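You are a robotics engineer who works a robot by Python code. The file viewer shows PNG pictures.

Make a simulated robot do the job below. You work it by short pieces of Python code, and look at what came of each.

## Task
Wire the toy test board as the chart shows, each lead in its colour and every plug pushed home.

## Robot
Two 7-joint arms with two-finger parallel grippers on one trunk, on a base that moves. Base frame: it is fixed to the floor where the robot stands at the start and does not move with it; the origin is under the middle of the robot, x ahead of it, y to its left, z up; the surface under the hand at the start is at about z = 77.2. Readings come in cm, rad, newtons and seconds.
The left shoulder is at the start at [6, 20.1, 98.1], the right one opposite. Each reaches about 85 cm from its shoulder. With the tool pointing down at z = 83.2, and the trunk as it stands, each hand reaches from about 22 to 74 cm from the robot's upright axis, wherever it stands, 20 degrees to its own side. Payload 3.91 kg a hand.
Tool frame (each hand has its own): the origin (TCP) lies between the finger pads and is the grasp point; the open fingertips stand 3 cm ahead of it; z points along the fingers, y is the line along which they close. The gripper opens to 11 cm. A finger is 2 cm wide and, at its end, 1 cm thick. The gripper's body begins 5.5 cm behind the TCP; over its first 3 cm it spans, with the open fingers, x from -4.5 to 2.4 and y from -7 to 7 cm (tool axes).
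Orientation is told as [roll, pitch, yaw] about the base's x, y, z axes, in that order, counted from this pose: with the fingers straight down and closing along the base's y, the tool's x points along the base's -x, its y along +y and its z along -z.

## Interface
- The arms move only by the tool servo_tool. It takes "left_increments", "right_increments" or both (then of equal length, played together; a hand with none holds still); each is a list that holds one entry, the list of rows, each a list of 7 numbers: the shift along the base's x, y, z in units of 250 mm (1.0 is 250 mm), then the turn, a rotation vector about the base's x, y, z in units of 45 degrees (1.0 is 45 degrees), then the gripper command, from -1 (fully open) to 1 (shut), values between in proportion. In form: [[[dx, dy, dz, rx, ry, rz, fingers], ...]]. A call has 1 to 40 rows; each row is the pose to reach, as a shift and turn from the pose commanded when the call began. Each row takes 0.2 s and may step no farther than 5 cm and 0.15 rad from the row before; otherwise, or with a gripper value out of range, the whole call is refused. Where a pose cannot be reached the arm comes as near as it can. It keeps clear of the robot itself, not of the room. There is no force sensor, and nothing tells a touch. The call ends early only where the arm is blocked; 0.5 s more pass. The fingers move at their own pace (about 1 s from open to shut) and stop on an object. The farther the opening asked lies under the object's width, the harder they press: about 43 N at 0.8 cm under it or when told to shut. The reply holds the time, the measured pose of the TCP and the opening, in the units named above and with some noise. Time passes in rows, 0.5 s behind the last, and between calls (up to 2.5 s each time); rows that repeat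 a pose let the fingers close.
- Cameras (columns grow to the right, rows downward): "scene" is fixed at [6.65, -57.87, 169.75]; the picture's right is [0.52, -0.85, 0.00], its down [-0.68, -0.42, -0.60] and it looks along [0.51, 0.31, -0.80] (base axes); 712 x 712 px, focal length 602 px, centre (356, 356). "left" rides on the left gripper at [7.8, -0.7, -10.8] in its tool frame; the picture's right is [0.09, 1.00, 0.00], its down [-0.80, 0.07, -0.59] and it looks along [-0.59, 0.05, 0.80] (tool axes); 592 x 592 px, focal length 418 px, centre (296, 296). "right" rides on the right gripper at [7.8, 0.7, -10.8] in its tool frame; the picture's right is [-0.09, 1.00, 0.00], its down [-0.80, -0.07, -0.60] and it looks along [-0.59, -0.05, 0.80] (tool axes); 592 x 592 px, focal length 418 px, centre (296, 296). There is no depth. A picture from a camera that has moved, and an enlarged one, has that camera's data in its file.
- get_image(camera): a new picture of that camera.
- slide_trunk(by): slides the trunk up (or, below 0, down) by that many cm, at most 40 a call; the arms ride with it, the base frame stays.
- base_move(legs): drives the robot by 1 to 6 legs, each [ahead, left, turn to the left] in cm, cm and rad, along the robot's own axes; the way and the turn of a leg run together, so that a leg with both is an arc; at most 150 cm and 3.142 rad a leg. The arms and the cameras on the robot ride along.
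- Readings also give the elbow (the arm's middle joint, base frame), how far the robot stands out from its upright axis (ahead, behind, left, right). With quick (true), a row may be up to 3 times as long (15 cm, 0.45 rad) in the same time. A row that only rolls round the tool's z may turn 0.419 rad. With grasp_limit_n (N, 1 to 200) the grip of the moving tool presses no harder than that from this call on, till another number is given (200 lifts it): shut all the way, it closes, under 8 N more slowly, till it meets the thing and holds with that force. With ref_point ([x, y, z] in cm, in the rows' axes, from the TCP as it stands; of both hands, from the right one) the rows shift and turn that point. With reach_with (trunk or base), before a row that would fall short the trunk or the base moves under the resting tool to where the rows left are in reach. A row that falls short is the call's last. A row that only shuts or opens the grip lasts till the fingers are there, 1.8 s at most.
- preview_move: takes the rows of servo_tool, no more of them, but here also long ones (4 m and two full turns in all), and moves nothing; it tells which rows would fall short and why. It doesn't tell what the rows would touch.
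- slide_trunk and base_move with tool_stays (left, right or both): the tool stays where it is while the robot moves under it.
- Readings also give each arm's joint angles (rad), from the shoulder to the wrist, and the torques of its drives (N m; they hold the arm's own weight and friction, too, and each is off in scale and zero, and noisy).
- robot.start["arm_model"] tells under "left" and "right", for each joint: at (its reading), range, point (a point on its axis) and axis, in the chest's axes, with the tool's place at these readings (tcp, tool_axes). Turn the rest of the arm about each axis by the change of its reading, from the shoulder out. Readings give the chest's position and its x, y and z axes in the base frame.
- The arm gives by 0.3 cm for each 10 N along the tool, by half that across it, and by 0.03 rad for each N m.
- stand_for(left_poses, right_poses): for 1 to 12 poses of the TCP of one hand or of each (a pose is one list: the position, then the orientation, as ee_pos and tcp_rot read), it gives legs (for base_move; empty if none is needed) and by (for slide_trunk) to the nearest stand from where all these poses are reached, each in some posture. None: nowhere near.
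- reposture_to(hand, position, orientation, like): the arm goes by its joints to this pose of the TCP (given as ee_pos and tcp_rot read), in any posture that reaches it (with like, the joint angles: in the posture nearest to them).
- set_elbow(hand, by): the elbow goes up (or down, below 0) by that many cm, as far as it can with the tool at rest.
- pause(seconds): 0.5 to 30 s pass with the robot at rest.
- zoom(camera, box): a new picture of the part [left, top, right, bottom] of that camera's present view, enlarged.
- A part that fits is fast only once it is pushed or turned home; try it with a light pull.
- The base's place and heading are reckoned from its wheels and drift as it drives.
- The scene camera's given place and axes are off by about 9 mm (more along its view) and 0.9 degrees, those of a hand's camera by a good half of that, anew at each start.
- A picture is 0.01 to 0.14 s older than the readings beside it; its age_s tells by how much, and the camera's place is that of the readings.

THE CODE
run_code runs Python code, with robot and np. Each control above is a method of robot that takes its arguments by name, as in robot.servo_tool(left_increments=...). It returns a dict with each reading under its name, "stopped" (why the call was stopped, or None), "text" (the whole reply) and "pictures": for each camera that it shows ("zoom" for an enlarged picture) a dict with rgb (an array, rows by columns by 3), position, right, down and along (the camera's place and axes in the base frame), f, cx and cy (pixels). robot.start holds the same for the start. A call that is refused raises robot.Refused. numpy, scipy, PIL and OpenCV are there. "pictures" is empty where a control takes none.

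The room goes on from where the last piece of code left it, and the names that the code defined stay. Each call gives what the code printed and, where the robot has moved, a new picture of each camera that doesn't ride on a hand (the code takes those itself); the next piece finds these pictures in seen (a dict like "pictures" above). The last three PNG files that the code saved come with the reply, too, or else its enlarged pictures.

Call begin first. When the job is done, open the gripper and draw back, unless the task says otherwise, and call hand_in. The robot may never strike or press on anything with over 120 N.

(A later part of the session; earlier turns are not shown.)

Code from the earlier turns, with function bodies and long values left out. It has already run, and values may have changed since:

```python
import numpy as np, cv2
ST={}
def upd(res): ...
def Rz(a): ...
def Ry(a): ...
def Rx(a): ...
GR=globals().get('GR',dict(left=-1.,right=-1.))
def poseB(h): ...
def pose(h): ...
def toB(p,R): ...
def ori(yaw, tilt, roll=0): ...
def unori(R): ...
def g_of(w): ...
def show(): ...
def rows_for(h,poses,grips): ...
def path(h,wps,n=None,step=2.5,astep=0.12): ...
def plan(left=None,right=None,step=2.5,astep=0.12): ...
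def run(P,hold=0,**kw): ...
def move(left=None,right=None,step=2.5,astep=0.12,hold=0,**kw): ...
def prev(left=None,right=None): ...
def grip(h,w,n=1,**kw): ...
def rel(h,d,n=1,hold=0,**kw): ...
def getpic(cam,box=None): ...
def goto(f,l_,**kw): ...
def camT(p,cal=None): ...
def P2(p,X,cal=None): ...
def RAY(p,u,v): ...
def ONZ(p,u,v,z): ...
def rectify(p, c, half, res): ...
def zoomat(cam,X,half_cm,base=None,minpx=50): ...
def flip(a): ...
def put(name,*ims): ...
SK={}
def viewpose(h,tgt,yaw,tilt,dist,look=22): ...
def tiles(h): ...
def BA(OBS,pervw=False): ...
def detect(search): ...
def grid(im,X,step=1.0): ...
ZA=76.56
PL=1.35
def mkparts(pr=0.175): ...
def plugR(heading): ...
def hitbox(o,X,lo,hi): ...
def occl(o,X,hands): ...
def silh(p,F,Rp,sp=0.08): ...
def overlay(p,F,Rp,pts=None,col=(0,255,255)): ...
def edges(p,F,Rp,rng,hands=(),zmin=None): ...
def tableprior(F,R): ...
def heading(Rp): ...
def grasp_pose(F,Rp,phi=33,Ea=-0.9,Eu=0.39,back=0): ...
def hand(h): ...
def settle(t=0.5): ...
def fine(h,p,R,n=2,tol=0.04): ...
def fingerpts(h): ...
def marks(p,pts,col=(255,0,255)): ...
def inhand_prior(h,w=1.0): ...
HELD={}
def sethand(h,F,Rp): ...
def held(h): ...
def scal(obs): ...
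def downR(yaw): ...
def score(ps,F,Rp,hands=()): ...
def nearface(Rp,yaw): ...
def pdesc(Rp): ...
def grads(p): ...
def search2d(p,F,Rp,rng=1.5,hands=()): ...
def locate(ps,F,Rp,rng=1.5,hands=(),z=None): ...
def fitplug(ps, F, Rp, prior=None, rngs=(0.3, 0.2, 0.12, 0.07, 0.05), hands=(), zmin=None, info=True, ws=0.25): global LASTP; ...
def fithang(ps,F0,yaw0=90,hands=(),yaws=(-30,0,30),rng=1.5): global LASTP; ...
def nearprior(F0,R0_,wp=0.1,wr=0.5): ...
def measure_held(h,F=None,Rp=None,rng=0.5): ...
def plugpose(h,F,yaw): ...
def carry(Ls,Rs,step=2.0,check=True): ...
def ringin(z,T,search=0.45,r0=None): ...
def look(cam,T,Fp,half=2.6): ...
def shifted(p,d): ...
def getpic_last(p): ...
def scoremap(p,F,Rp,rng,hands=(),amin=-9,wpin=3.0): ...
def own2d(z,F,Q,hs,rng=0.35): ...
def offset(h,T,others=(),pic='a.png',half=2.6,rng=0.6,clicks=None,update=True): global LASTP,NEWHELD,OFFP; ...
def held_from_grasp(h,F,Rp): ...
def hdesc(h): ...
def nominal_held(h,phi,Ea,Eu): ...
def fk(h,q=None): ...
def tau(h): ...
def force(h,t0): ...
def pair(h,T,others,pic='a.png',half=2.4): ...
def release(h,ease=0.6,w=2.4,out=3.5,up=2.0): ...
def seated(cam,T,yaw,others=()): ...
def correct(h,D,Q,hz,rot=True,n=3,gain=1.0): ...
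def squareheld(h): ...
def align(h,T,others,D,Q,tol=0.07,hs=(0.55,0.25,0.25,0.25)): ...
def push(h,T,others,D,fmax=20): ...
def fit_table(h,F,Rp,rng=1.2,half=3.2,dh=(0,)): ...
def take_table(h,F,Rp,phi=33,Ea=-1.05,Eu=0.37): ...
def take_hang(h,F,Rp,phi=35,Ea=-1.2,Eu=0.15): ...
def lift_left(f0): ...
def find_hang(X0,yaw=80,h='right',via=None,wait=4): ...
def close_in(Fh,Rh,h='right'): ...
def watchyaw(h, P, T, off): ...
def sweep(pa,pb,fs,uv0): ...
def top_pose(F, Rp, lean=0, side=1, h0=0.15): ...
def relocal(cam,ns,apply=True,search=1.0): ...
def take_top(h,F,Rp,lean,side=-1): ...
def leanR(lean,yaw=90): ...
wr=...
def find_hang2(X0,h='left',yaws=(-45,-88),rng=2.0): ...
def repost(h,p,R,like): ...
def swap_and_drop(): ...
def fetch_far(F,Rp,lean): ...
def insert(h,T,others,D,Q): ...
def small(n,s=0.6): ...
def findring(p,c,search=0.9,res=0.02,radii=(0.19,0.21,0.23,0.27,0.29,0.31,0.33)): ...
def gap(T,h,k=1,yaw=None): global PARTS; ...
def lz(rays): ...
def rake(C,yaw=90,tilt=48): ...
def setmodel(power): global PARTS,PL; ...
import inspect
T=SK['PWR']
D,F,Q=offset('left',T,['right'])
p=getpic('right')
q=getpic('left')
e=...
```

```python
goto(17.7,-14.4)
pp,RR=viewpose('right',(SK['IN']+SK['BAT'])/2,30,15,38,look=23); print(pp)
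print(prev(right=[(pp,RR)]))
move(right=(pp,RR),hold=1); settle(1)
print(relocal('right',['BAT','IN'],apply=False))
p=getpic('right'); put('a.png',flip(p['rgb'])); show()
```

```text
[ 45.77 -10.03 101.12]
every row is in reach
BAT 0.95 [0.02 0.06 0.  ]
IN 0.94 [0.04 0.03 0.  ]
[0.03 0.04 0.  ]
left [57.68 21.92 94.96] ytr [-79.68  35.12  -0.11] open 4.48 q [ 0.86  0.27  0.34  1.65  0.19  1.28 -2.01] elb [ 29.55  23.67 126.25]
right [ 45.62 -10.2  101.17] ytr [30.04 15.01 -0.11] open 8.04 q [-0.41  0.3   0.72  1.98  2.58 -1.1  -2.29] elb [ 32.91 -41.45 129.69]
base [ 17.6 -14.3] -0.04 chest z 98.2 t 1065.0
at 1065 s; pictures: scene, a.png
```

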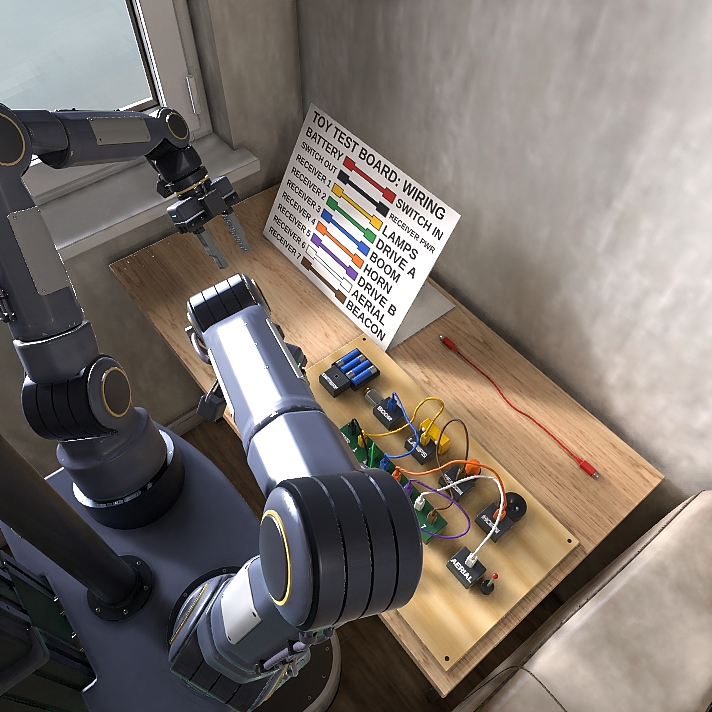

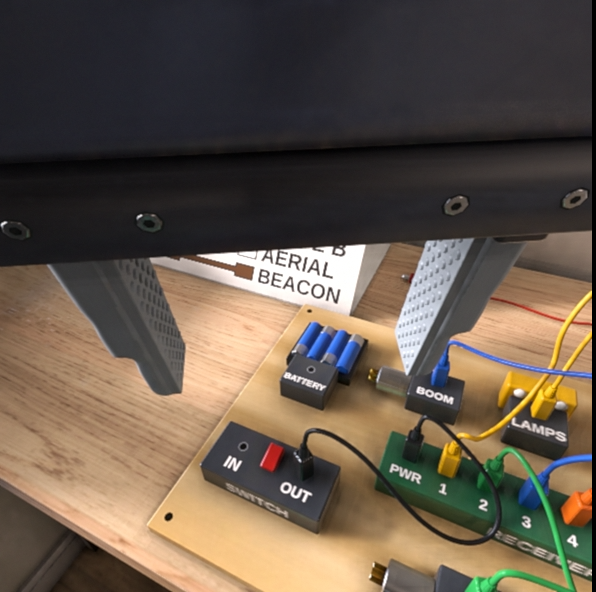

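```python
F=np.array([84.8,-44.8,ZA]); Rp=plugR(-90); lean=8
gp,gR=top_pose(F,Rp,lean,-1); print(gp,unori(gR))
GR['right']=g_of(3)
move(left=([52,22,95],ori(-80,35)),right=[([50,-30,105],ori(50,12)),([54,-47,104],ori(60,10))],step=3); show()
wr=[([62,-49,103],ori(75,5)),([79,-45,98],gR),(gp-6*gR[:,2],gR),(gp,gR)]
print(prev(right=wr))
```

```text
[ 84.41 -43.5   79.35] [90. -0. -8.]
OFF right 9.07 0.096
time: 1069.2
left_ee_pos: [56.52, 3.55, 95.02]
left_tcp_rot: [-0.002, -0.613, -1.731]
left_opening: 4.48
left_joint angles: [0.956, 0.133, 0.295, 1.801, 0.236, 1.297, -2.149]
left_joint torques: [-1.91, -10.39, 0.79, -5.44, 0.63, 0.59, 0.08]
left_elbow: [31.93, 10.81, 127.99]
right_ee_pos: [36.48, -53.26, 104.52]
right_tcp_rot: [-0.002, -0.196, 0.614]
right_opening: 3.04
right_joint angles: [1.051, 1.005, 2.211, 1.904, 2.154, -2.002, -3.014]
right_joint torques: [-2.37, -17.99, 5.16, -3.18, 0.1, 0.28, 0.07]
right_elbow: [14.73, -72.87, 106.74]
right hand out of reach, approached as far as the 
Traceback (most recent call last):
  File "code131", line 4, in <module>
    move(left=([52,22,95],ori(-80,35)),right=[([50,-30,105],ori(50,12)),([54,-47,104],ori(60,10))],step=3); show()
    ~~~~^^^^^^^^^^^^^^^^^^^^^^^^^^^^^^^^^^^^^^^^^^^^^^^^^^^^^^^^^^^^^^^^^^^^^^^^^^^^^^^^^^^^^^^^^^^^^^^^^^
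RuntimeError: fell short
at 1069 s; pictures: scene
```

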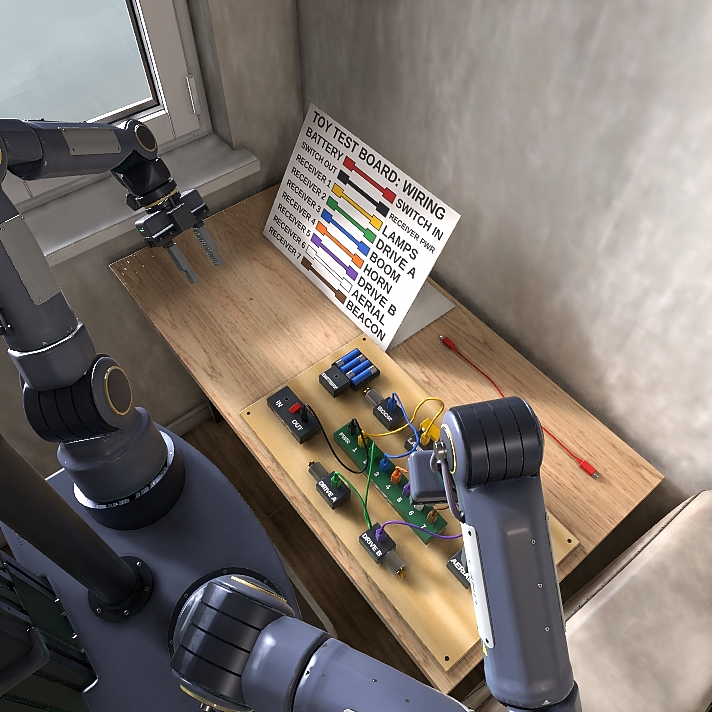

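```python
show()
repost('right',[54,-47,104],ori(60,10),[0,0,-0.1,1.9,0,1.4,-1.2]); show()
wr=[([62,-49,103],ori(75,5)),([79,-45,98],gR),(gp-6*gR[:,2],gR),(gp,gR)]
print(prev(right=wr))
```

```text
left [51.95 22.08 95.02] ytr [-79.68  35.12  -0.11] open 4.48 q [ 0.96  0.13  0.29  1.8   0.24  1.3  -2.15] elb [ 26.35  20.71 127.99]
right [ 52.02 -38.16 104.52] ytr [54.68 11.23 -0.11] open 3.04 q [ 1.05  1.    2.21  1.9   2.15 -2.   -3.01] elb [ 38.07 -63.91 106.74]
base [ 17.6 -14.3] -0.04 chest z 97.84 t 1069.2
left [51.95 22.1  95.01] ytr [-79.68  35.12  -0.11] open 4.48 q [ 0.96  0.14  0.29  1.8   0.23  1.29 -2.15] elb [ 26.4   21.04 128.17]
right [ 54.   -47.   104.09] ytr [59.89  9.97  0.  ] open 3.04 q [ 0.21 -0.06  0.01  1.76 -0.18  1.32 -1.23] elb [ 21.62 -45.47 129.88]
base [ 17.6 -14.3] -0.04 chest z 98.17 t 1074.2
every row is in reach
at 1074 s; pictures: scene
```

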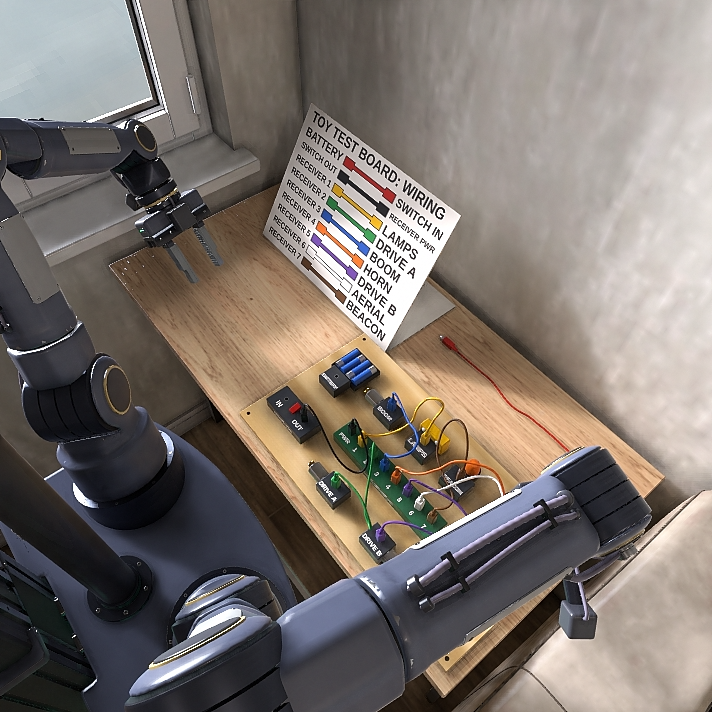

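```python
move(right=wr[:3],step=2.5,hold=1); settle(1)
z,F,Rp=fit_table('right',F,Rp); print(F,heading(Rp))
put('a.png',flip(overlay(z,F,Rp)),flip(getpic('right')['rgb'])); show()
```

```text
table fit 0.62 [ 84.79 -44.93  76.56] heading -90.0
[ 84.79 -44.93  76.56] -90.04277909940234
left [51.96 22.11 95.01] ytr [-79.68  35.12  -0.11] open 4.48 q [ 0.96  0.13  0.29  1.8   0.24  1.29 -2.15] elb [ 26.05  20.89 128.3 ]
right [ 83.45 -43.44  85.32] ytr [90.32 -0.   -7.91] open 3.04 q [ 0.11  0.94  0.02  0.95 -0.39  1.1  -1.54] elb [ 51.2  -43.99 116.05]
base [ 17.6 -14.3] -0.04 chest z 98.06 t 1079.2
at 1079 s; pictures: scene, a.png
```

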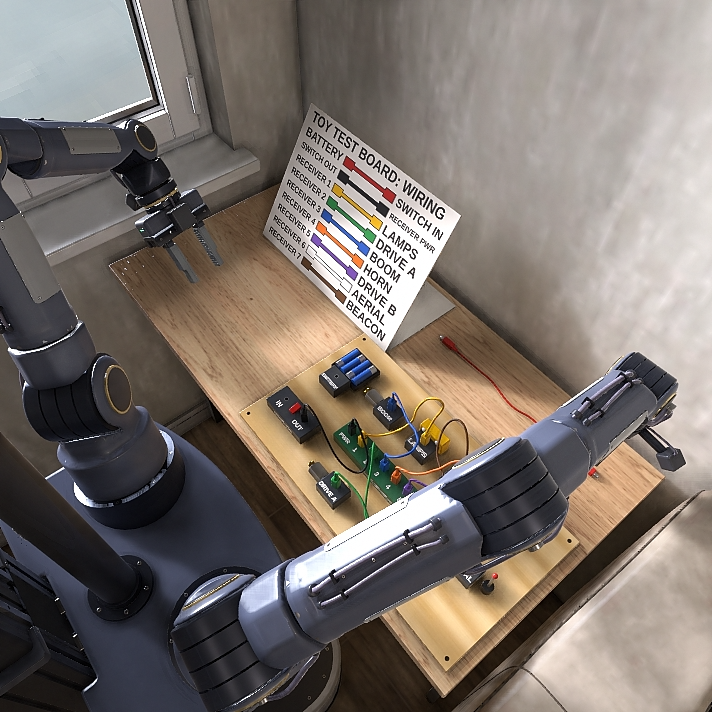

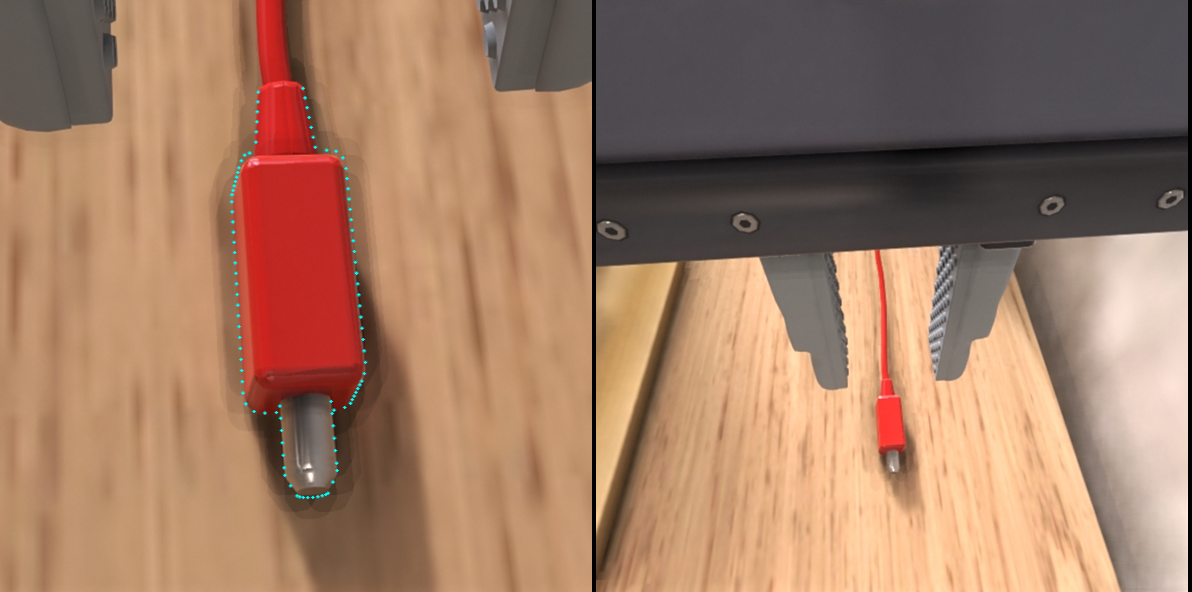

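```python
fetch_far(F,Rp,lean); show()
```

```text
table fit 0.63 [ 84.67 -44.88  76.56] heading -90.1
 at grasp [-0.07 -0.04 -0.11]
open 1.06
open 1.06
left [50.84 19.89 93.24] ytr [-70.4   34.84   0.46] open 4.48 q [ 1.01  0.36  0.26  2.05  0.3   0.78 -2.25] elb [ 30.15  26.65 136.35]
right [ 51.95  -0.84 118.92] ytr [89.86  0.17  0.  ] open 1.06 q [-0.93  0.66  0.09  1.26 -0.24  1.52 -0.52] elb [ 36.31 -28.1  140.99]
base [ 17.6 -14.3] -0.04 chest z 110.12 t 1109.4
at 1110 s; pictures: scene, a.png
```

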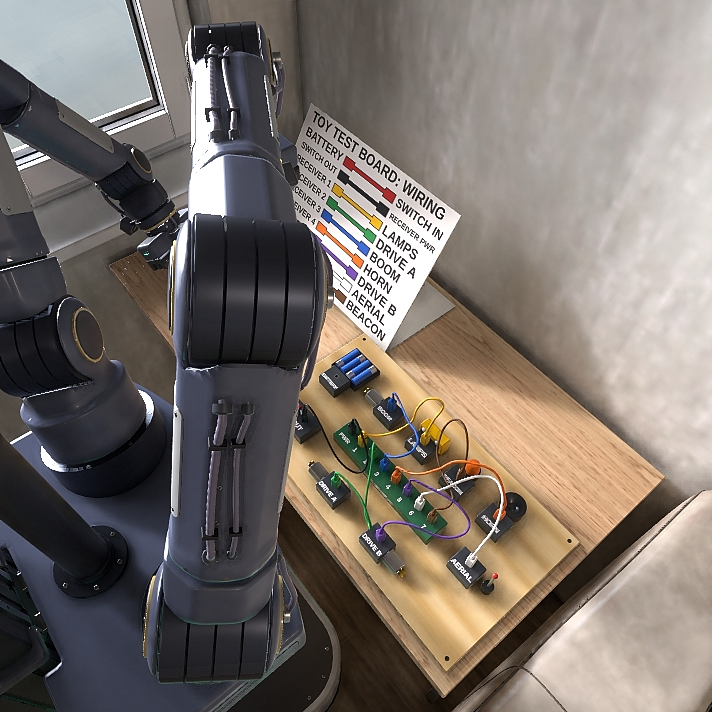

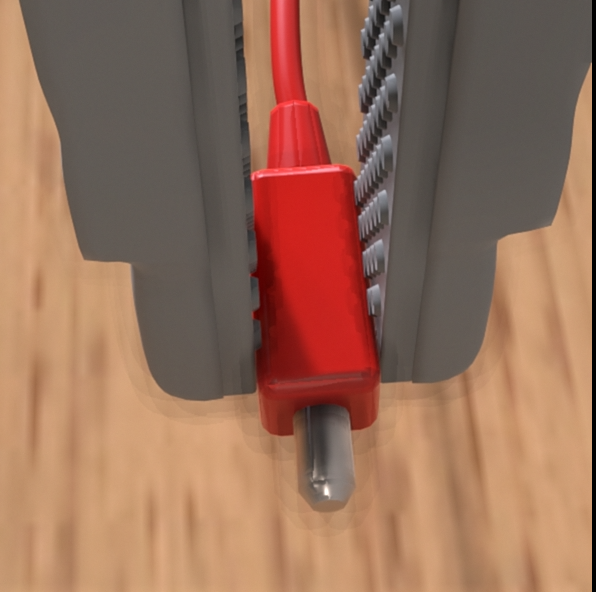

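```python
settle(6)
X0=np.array([51.9,4.3,84.1])
p=getpic('left'); z1=zoomat('left',X0+[0,0,1],6); settle(0.5); z2=zoomat('left',X0+[0,0,1],6)
put('a.png',flip(p['rgb']),flip(z1['rgb']),flip(z2['rgb']))
```

```text
at 1121 s; pictures: scene, a.png
```

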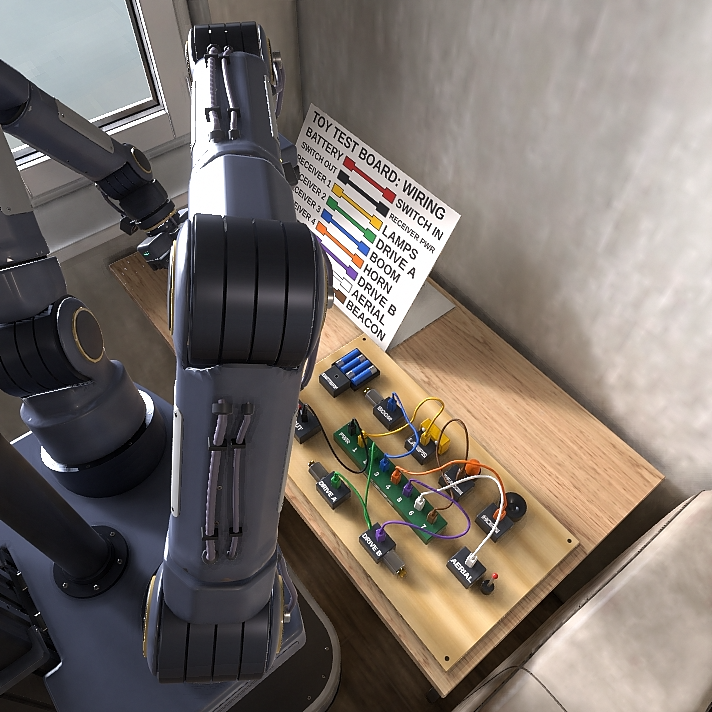

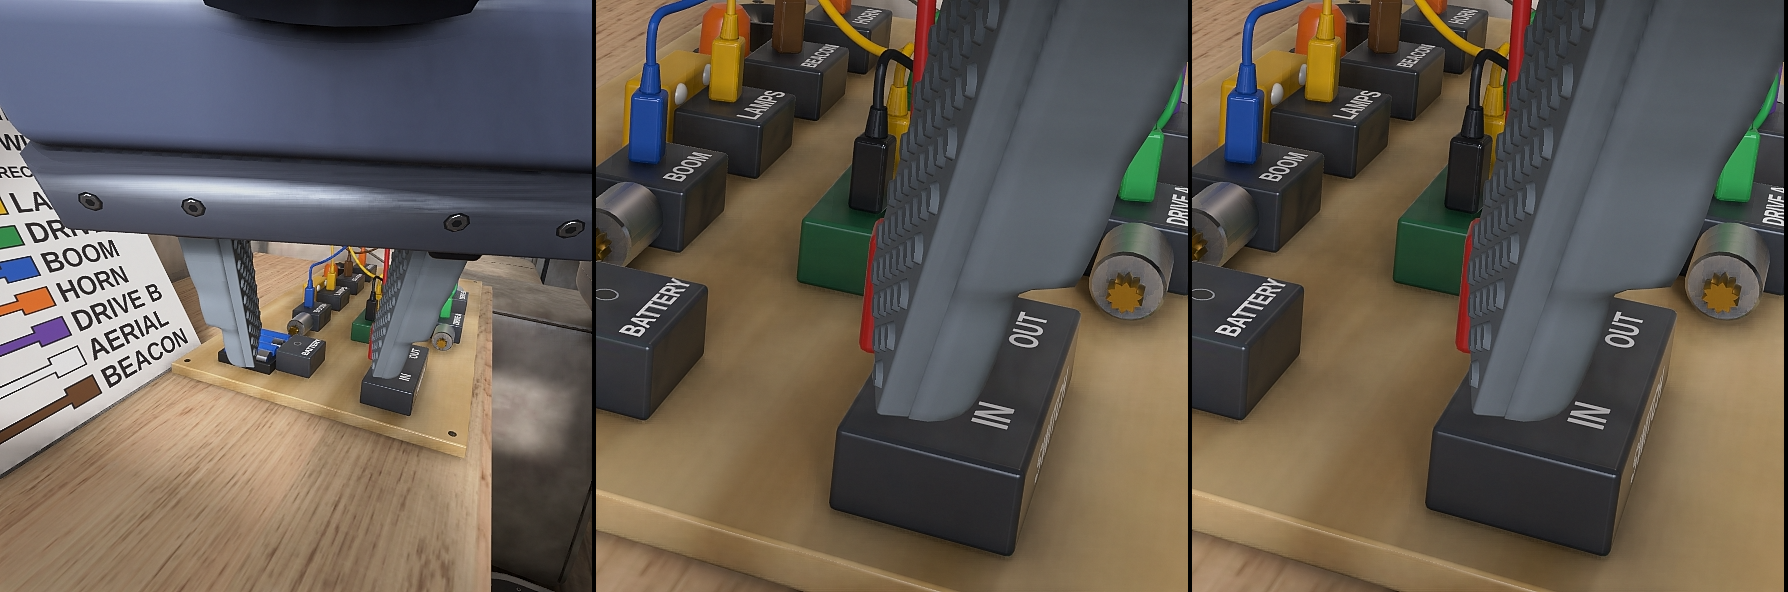

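```python
Fh,Rh=find_hang2(X0,yaws=(-45,-85)); show()
```

```text
[0.97 0.96] [51.9   4.48 84.23] axis [0.004, -0.004, -1.0] yaw -82.0
left [51.14 13.36 88.81] ytr [-85.06  35.24   0.23] open 5.47 q [ 0.79  0.53  0.17  2.09  0.26  0.66 -2.34] elb [ 35.6   27.31 133.37]
right [ 51.96  -0.82 118.92] ytr [89.86  0.17  0.  ] open 1.06 q [-0.93  0.66  0.09  1.26 -0.24  1.52 -0.52] elb [ 36.42 -28.21 141.07]
base [ 17.6 -14.3] -0.04 chest z 110.13 t 1130.4
at 1131 s; pictures: scene, b.png
```

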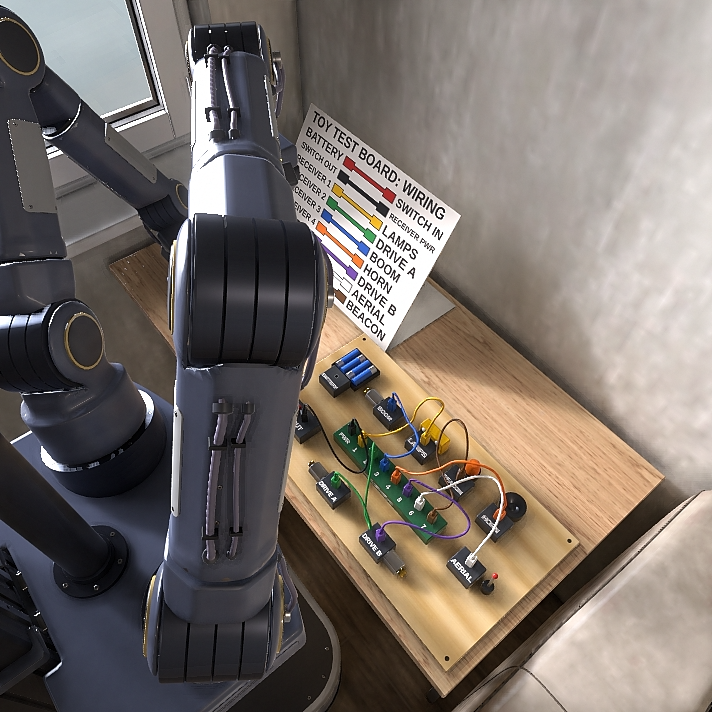

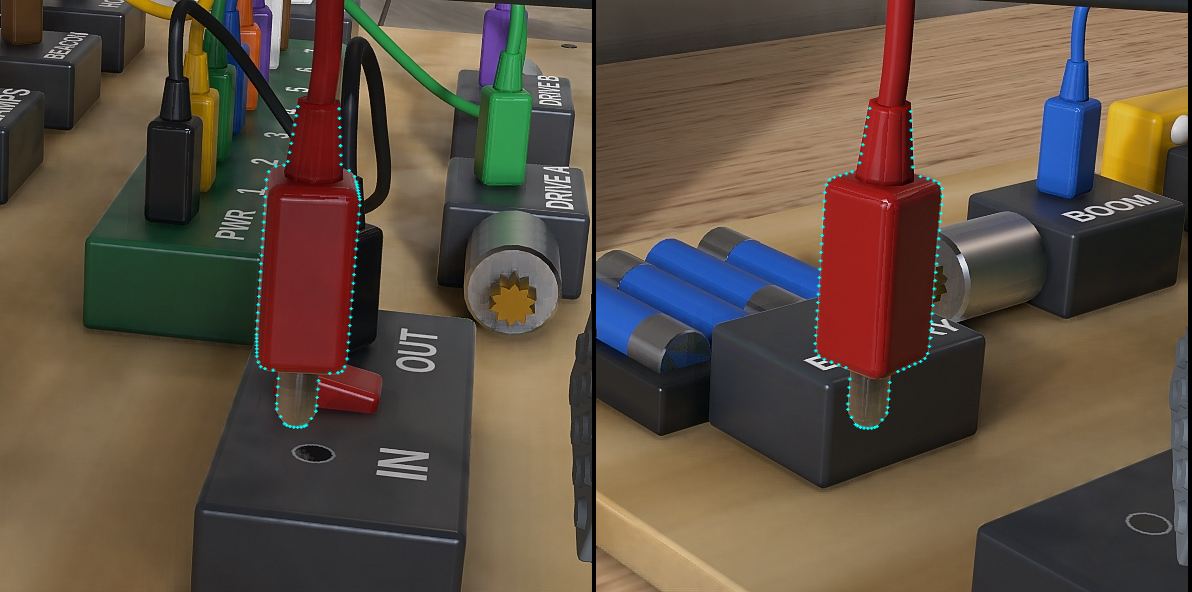

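```python
close_in(Fh,Rh,'left'); show()
```

```text
fit n 136 inl 0.95 shifts [[0.0, 0.0]]
[51.68  4.43 84.3 ] axis [-0.005, 0.002, -1.0] yaw -82.2
 at grasp [-0.15 -0.02  0.03]
left F [0.59 0.   4.13] phi 35.0 side -0.0 open 1.1
left [51.27  6.3  88.01] ytr [-82.09  35.29   0.11] open 1.1 q [ 0.68  0.58  0.25  2.23  0.34  0.41 -2.24] elb [ 38.15  26.27 132.75]
right [ 51.96  -0.83 118.92] ytr [89.86  0.17  0.  ] open 1.06 q [-0.93  0.66  0.09  1.26 -0.24  1.52 -0.52] elb [ 36.42 -28.21 141.07]
base [ 17.6 -14.3] -0.04 chest z 110.13 t 1142.0
at 1142 s; pictures: scene, a.png
```

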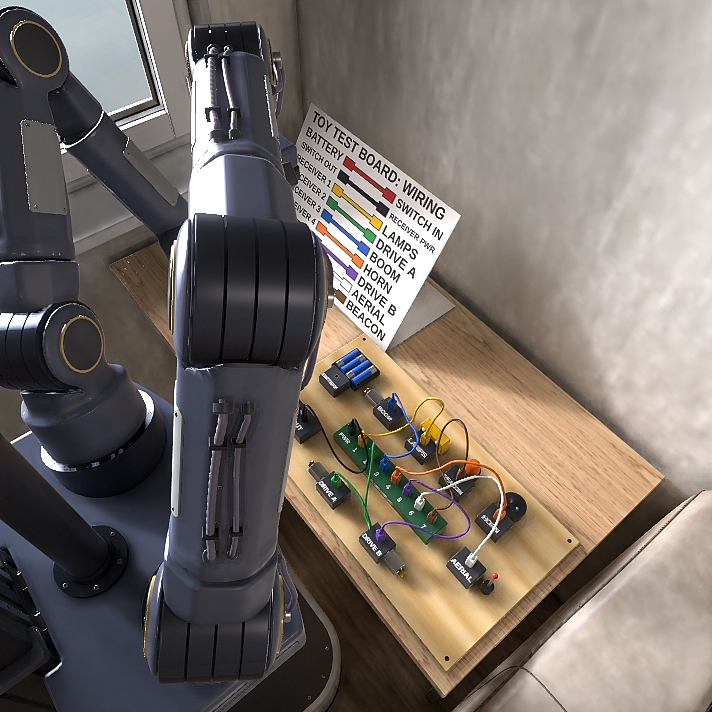

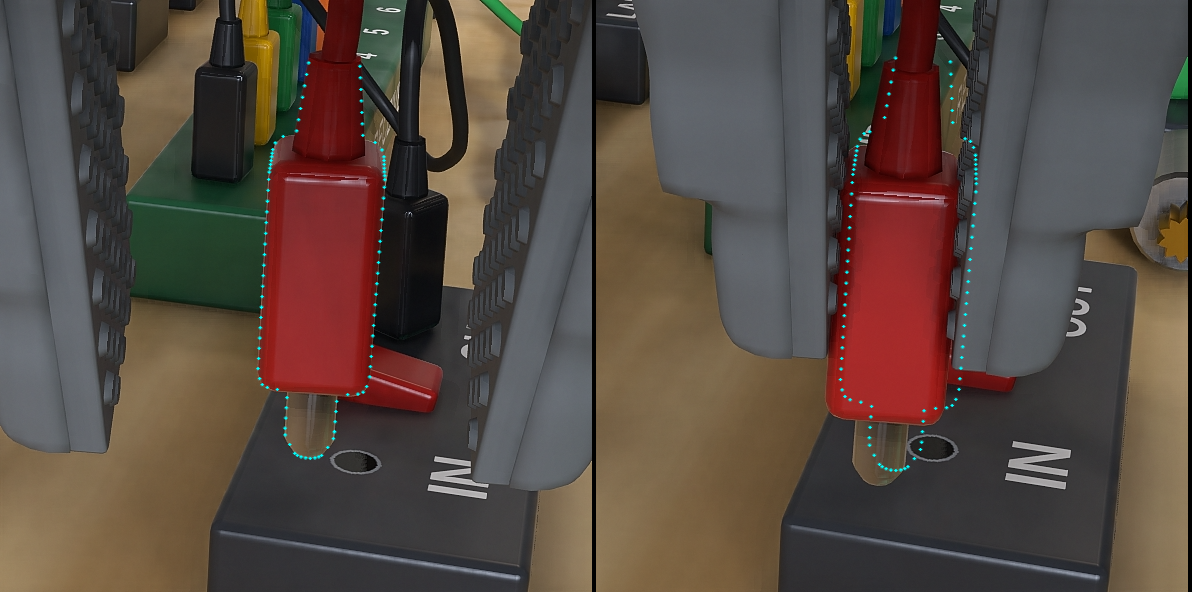

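```python
wl=[plugpose('left',F_,y) for F_,y in [((52,11,93),-80),((52,14,104),-90),((51,11,113.5),-90)]]
wr=[([52,-4,113],ori(90,15)),([52,-5,102],ori(90,30)),([51,3.5,93.5],ori(90,40))]
t=prev(left=wl,right=wr); print(t)
if t.startswith('every'):
    move(left=wl,right=wr,step=1.3,astep=0.08); settle(1)
    put('a.png',flip(getpic('right')['rgb']),flip(getpic('left')['rgb']))
show()
```

```text
every row is in reach
left [ 50.95  12.85 117.07] ytr [-89.65  35.01   0.06] open 1.1 q [ 0.63 -0.07  0.28  1.8   0.27  1.5  -1.95] elb [ 21.84  16.12 142.31]
right [51.1   3.44 93.66] ytr [90.2  39.82 -0.34] open 1.06 q [-0.42  0.94  0.34  1.95  0.06  0.07 -1.03] elb [ 48.8  -30.7  132.68]
base [ 17.6 -14.3] -0.04 chest z 110.11 t 1149.0
at 1149 s; pictures: scene, a.png
```

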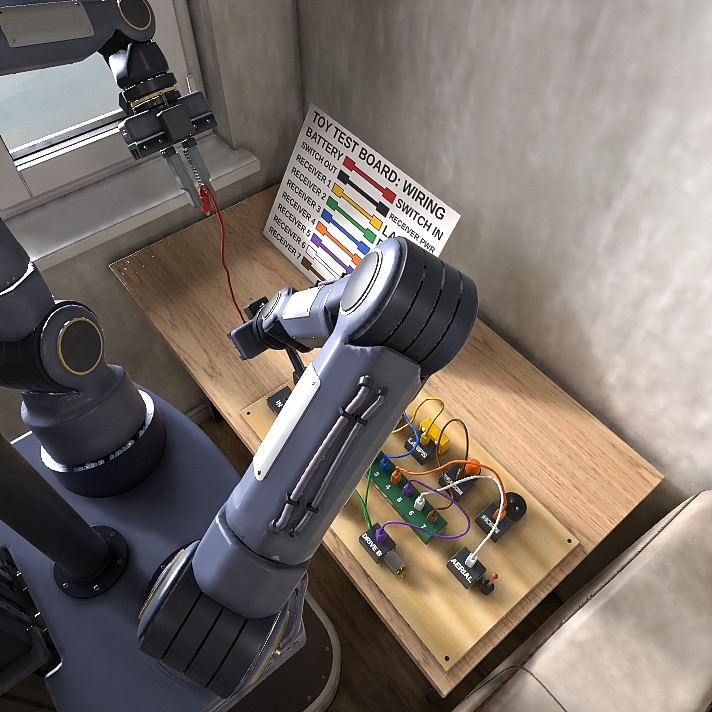

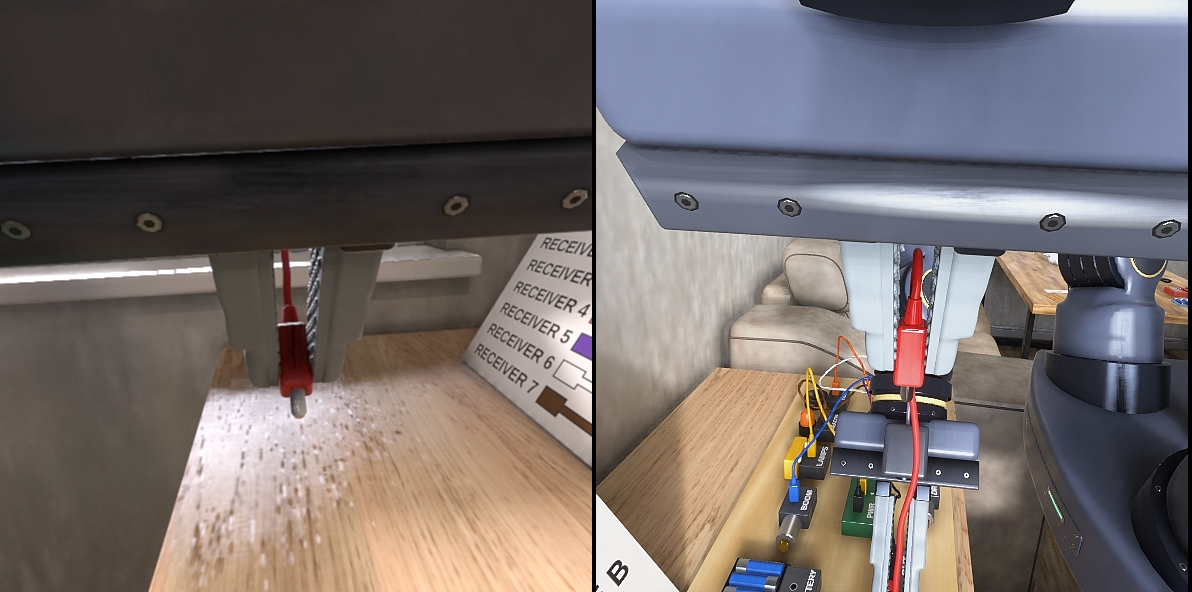

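```python
grip('right',4.5); settle(1); HELD.pop('right',None)
move(right=([50,-4,95],ori(85,35)),step=1.5)
upd(robot.slide_trunk(by=98-ST['chest position'][2],tool_stays='both')); show()
settle(12)
X0=np.array([51.3,8.4,87.5])
z1=zoomat('right',X0+[0,0,1],5); settle(0.5); z2=zoomat('right',X0+[0,0,1],5)
put('a.png',flip(z1['rgb']),flip(z2['rgb']))
```

```text
left [ 51.11  12.85 117.24] ytr [-89.65  34.95   0.11] open 1.1 q [ 0.59 -0.09  0.35  1.45  0.29  1.82 -1.74] elb [ 21.17  15.78 130.47]
right [50.   -4.07 94.83] ytr [84.82 35.18  0.52] open 4.49 q [-0.52  0.44  0.24  2.04  0.15  0.46 -0.89] elb [ 36.1  -38.31 129.71]
base [ 17.6 -14.3] -0.04 chest z 98.24 t 1155.7
at 1168 s; pictures: scene, a.png
```

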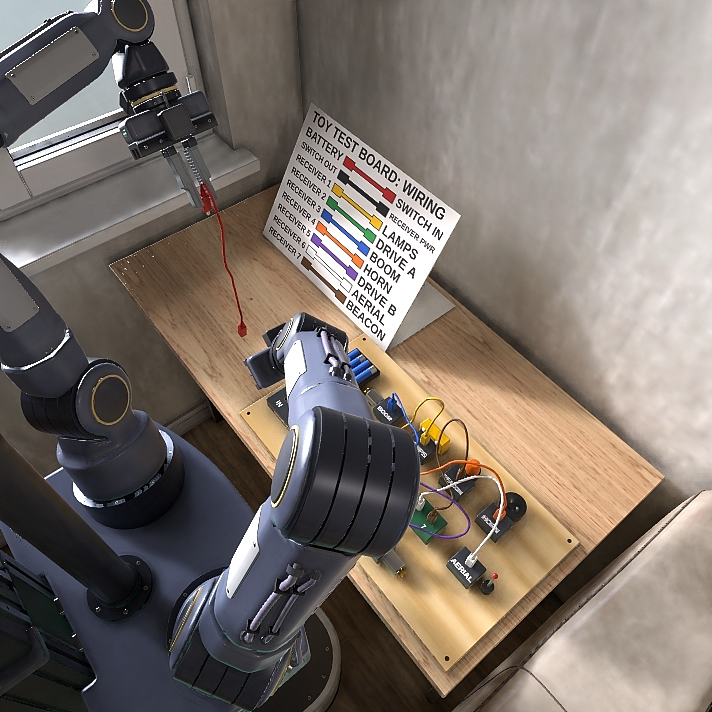

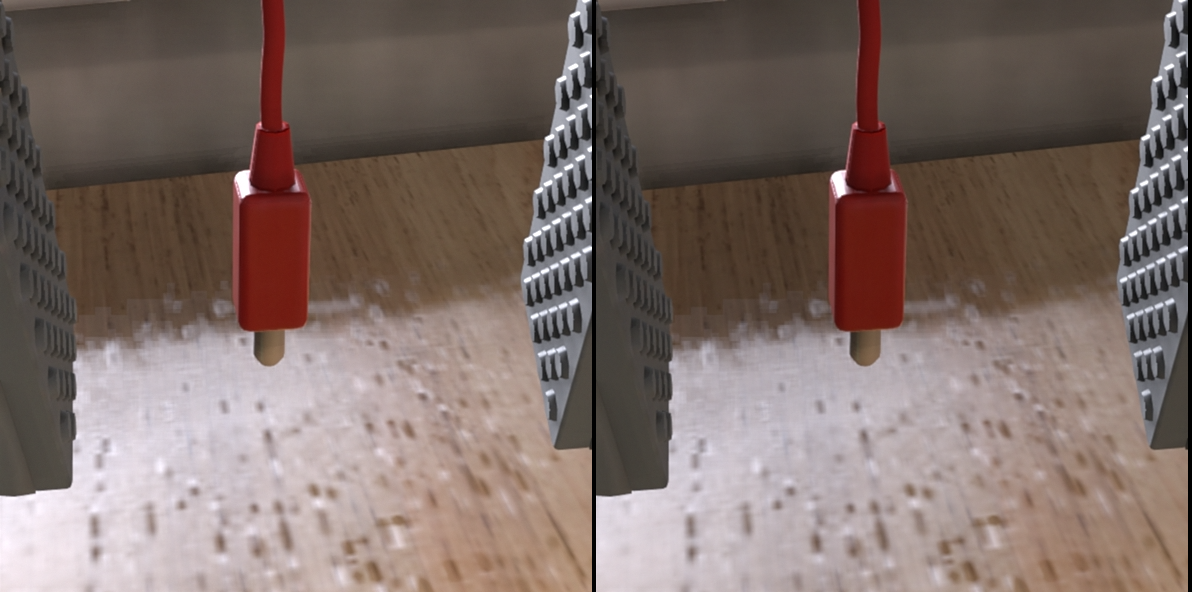

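```python
Fh,Rh=find_hang2(X0,h='right',yaws=(45,80)); show()
```

```text
[0.88 0.82] [51.25  8.78 87.95] axis [-0.06, 0.125, -0.99] yaw 89.4
left [ 51.15  12.96 117.09] ytr [-89.65  34.84   0.06] open 1.1 q [ 0.59 -0.09  0.35  1.46  0.29  1.82 -1.74] elb [ 21.11  15.94 130.34]
right [49.71 -0.59 92.3 ] ytr [79.89 35.41  0.  ] open 5.48 q [-0.62  0.55  0.22  2.04 -0.03  0.3  -0.59] elb [ 38.18 -34.57 128.85]
base [ 17.6 -14.3] -0.04 chest z 98.23 t 1174.7
at 1175 s; pictures: scene, b.png
```

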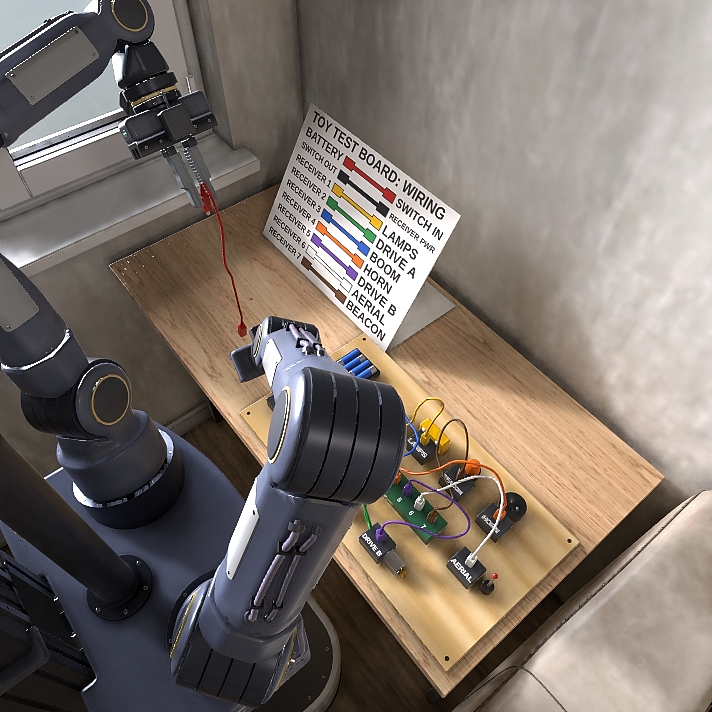

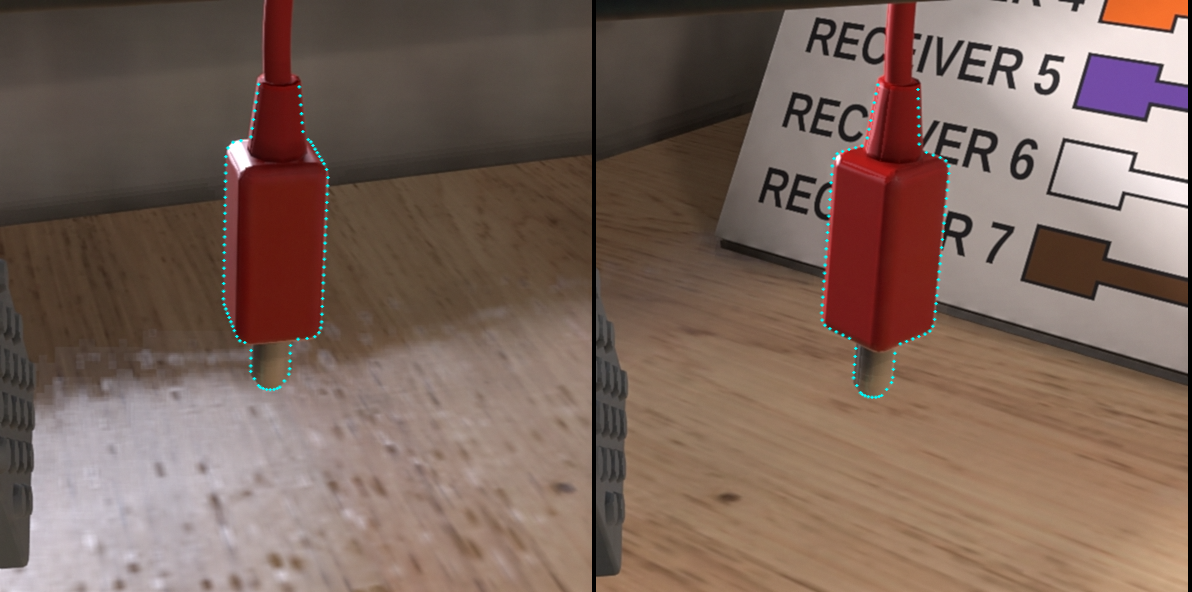

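```python
gp,gR=grasp_pose(Fh,Rh,phi=35,Ea=-1.2,Eu=0.15)
t=prev(right=[(gp+Rh[:,2]*5,gR),(gp,gR)]); print(t,unori(gR))
robot.set_elbow and upd(robot.set_elbow(hand='right',by=-2.5)); show()
close_in(Fh,Rh); show()
```

```text
every row is in reach [86.69 42.1   4.73]
left [ 51.07  12.9  117.11] ytr [-89.65  34.84   0.06] open 1.1 q [ 0.59 -0.09  0.35  1.45  0.29  1.83 -1.74] elb [ 21.11  15.84 130.38]
right [49.77 -0.72 92.23] ytr [79.89 35.41  0.  ] open 5.48 q [-0.38  0.6   0.53  2.04 -0.54  0.35 -0.14] elb [ 41.3  -37.69 126.47]
base [ 17.6 -14.3] -0.04 chest z 97.99 t 1175.7
 fit n 138 inl 0.98 shifts [[0.0, 0.0]]
[50.93  8.78 87.97] axis [-0.066, 0.13, -0.989] yaw 89.5
 at grasp [-0.13  0.17  0.08]
right F [0.73 0.   4.04] phi 35.1 side 0.0 open 1.08
left [ 51.05  12.93 117.11] ytr [-89.65  34.84   0.06] open 1.1 q [ 0.59 -0.09  0.35  1.45  0.3   1.83 -1.74] elb [ 21.04  15.86 130.22]
right [51.03  6.59 91.45] ytr [86.65 42.23  4.7 ] open 1.08 q [-0.29  0.87  0.68  1.82 -0.51  0.38 -0.36] elb [ 48.45 -34.72 121.16]
base [ 17.6 -14.3] -0.04 chest z 97.99 t 1180.5
at 1181 s; pictures: scene, a.png
```

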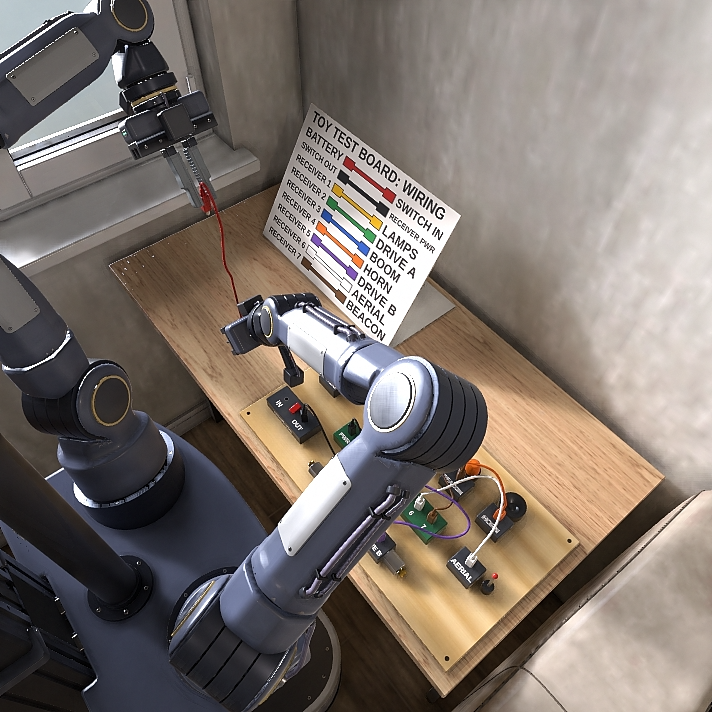

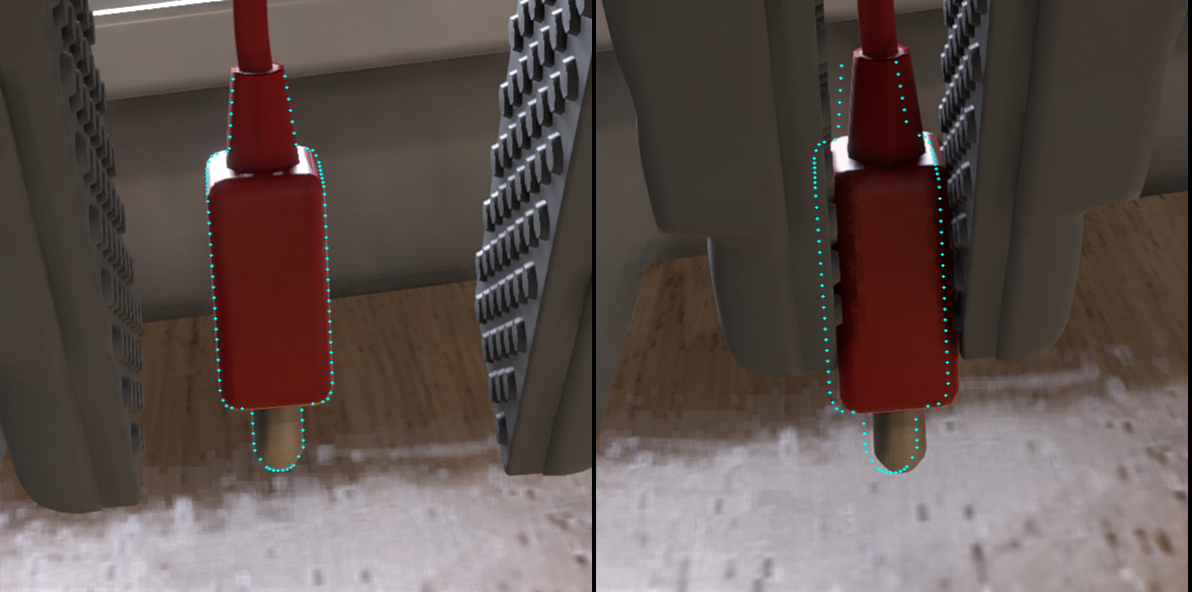

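```python
goto(12.2,-14.3,tool_stays='both'); show()
T=SK['BAT']; P=np.array([56,10.5,87.5]); yl=watchyaw('left',P,T,19); print(yl)
Ls=[((52,14,108),-90),((54,14,98),-100),(P,yl)]
Rs=[((52,5,90),75),((56,0,91),42),(T+[0,0,7],12)]
wl=[plugpose('left',F_,y) for F_,y in Ls]; wr=[plugpose('right',F_,y) for F_,y in Rs]
print(prev(left=wl,right=wr)); print(prev(right=wr+[plugpose('right',T,12)]))
```

```text
left [ 50.99  12.9  117.19] ytr [-89.71  34.89   0.11] open 1.1 q [ 0.53  0.07  0.41  1.29  0.24  1.8  -1.64] elb [ 20.38  18.71 129.18]
right [50.87  6.73 91.43] ytr [86.77 42.23  4.7 ] open 1.08 q [-0.21  0.96  0.73  1.67 -0.51  0.5  -0.48] elb [ 45.22 -35.53 118.24]
base [ 12.45 -14.26] 0.08 chest z 97.99 t 1182.1
-105.19067345665064
every row is in reach
every row is in reach
at 1182 s; pictures: scene
```

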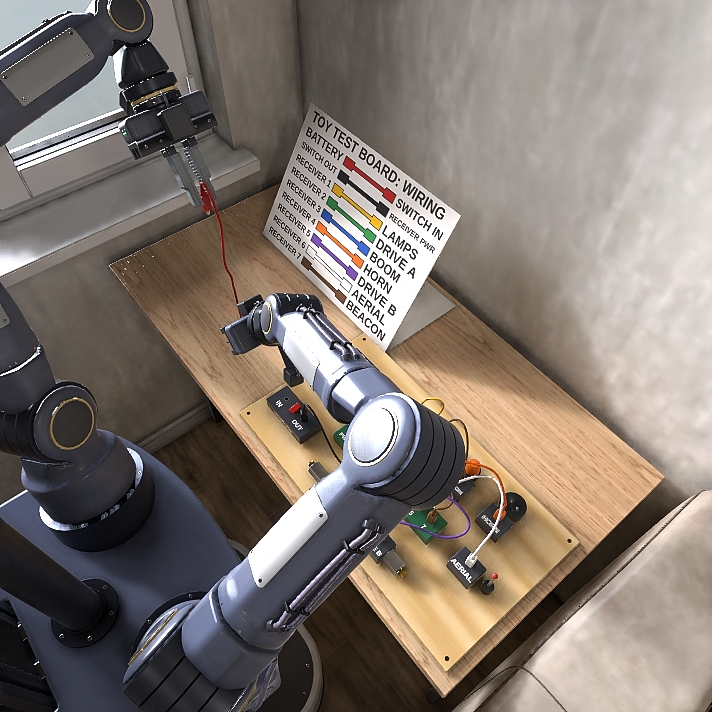

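```python
carry(Ls,Rs); settle(1.5)
put('a.png',flip(getpic('left')['rgb']),flip(getpic('right')['rgb'])); show()
```

```text
spans [20.1, 15.8, 15.4]
left [56.6  12.13 91.14] ytr [-105.06   35.07   -0.17] open 1.1 q [ 0.55  0.5   0.34  1.58  0.04  1.3  -2.06] elb [ 31.96  23.79 123.06]
right [59.99 -4.27 90.18] ytr [12.11 35.29 -0.4 ] open 1.08 q [-1.1   0.82 -0.45  1.75 -0.66  0.41  1.09] elb [ 29.76 -21.89 127.01]
base [ 12.47 -14.27] 0.08 chest z 97.89 t 1187.3
at 1187 s; pictures: scene, a.png
```

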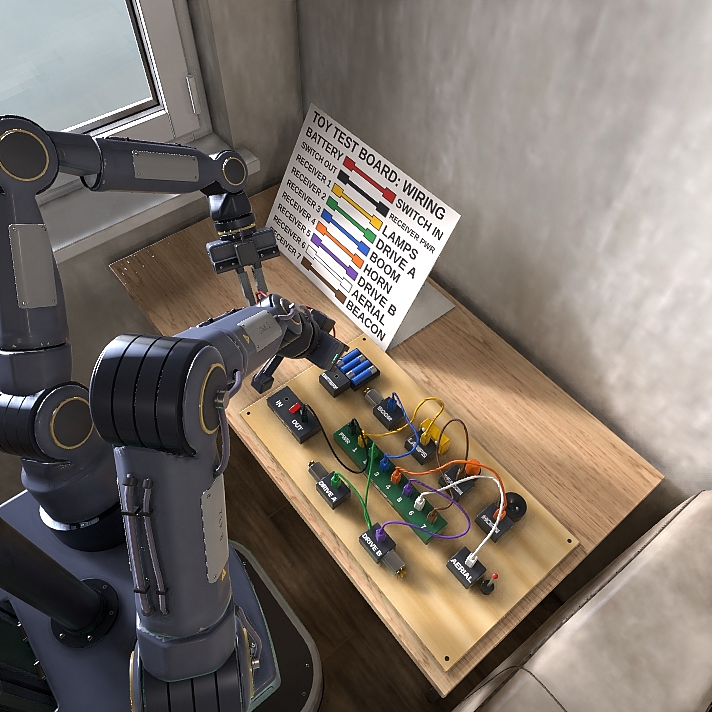

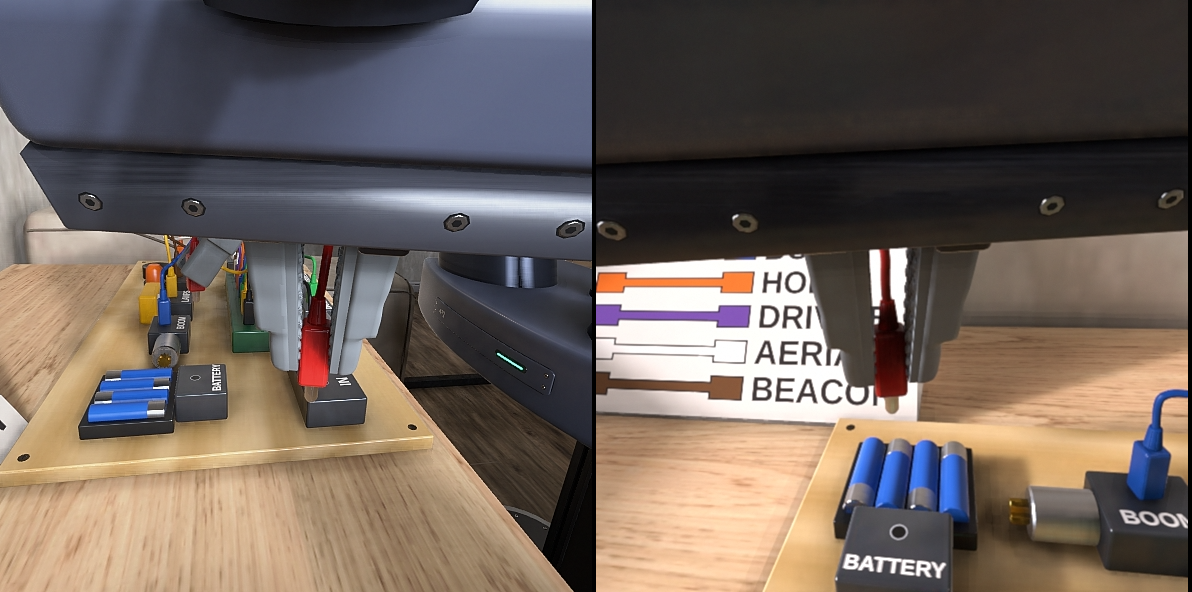

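```python
move(right=plugpose('right',T+[0,0,PL+1.0],12),step=0.7,hold=1); settle(1)
D,F,Q=offset('right',T,['left']); show()
```

```text
right ring 0.89 seen-map [-0.1  -0.02  0.  ]
  left ring 0.88 seen-map [-0.05 -0.19  0.  ]
 fit n 123 inl 0.93 shifts [[0.0, 0.0], [-0.0, -0.0]]
 tip-hole [-0.209, 0.1, 1.372] axis [0.002, 0.003, -1.0] | readings [0.05, -0.11, 1.08] own [0.05, 0.15, 1.2] t -0.30 sc 0.83 0.69
left [56.6  12.13 91.14] ytr [-105.06   35.07   -0.17] open 1.1 q [ 0.55  0.5   0.34  1.58  0.04  1.3  -2.06] elb [ 31.96  23.79 123.06]
right [59.97 -4.25 85.35] ytr [11.77 35.18  0.4 ] open 1.08 q [-1.12  0.94 -0.51  1.78 -0.67  0.25  1.18] elb [ 30.21 -18.14 125.37]
base [ 12.47 -14.27] 0.08 chest z 97.89 t 1190.1
at 1190 s; pictures: scene, a.png
```

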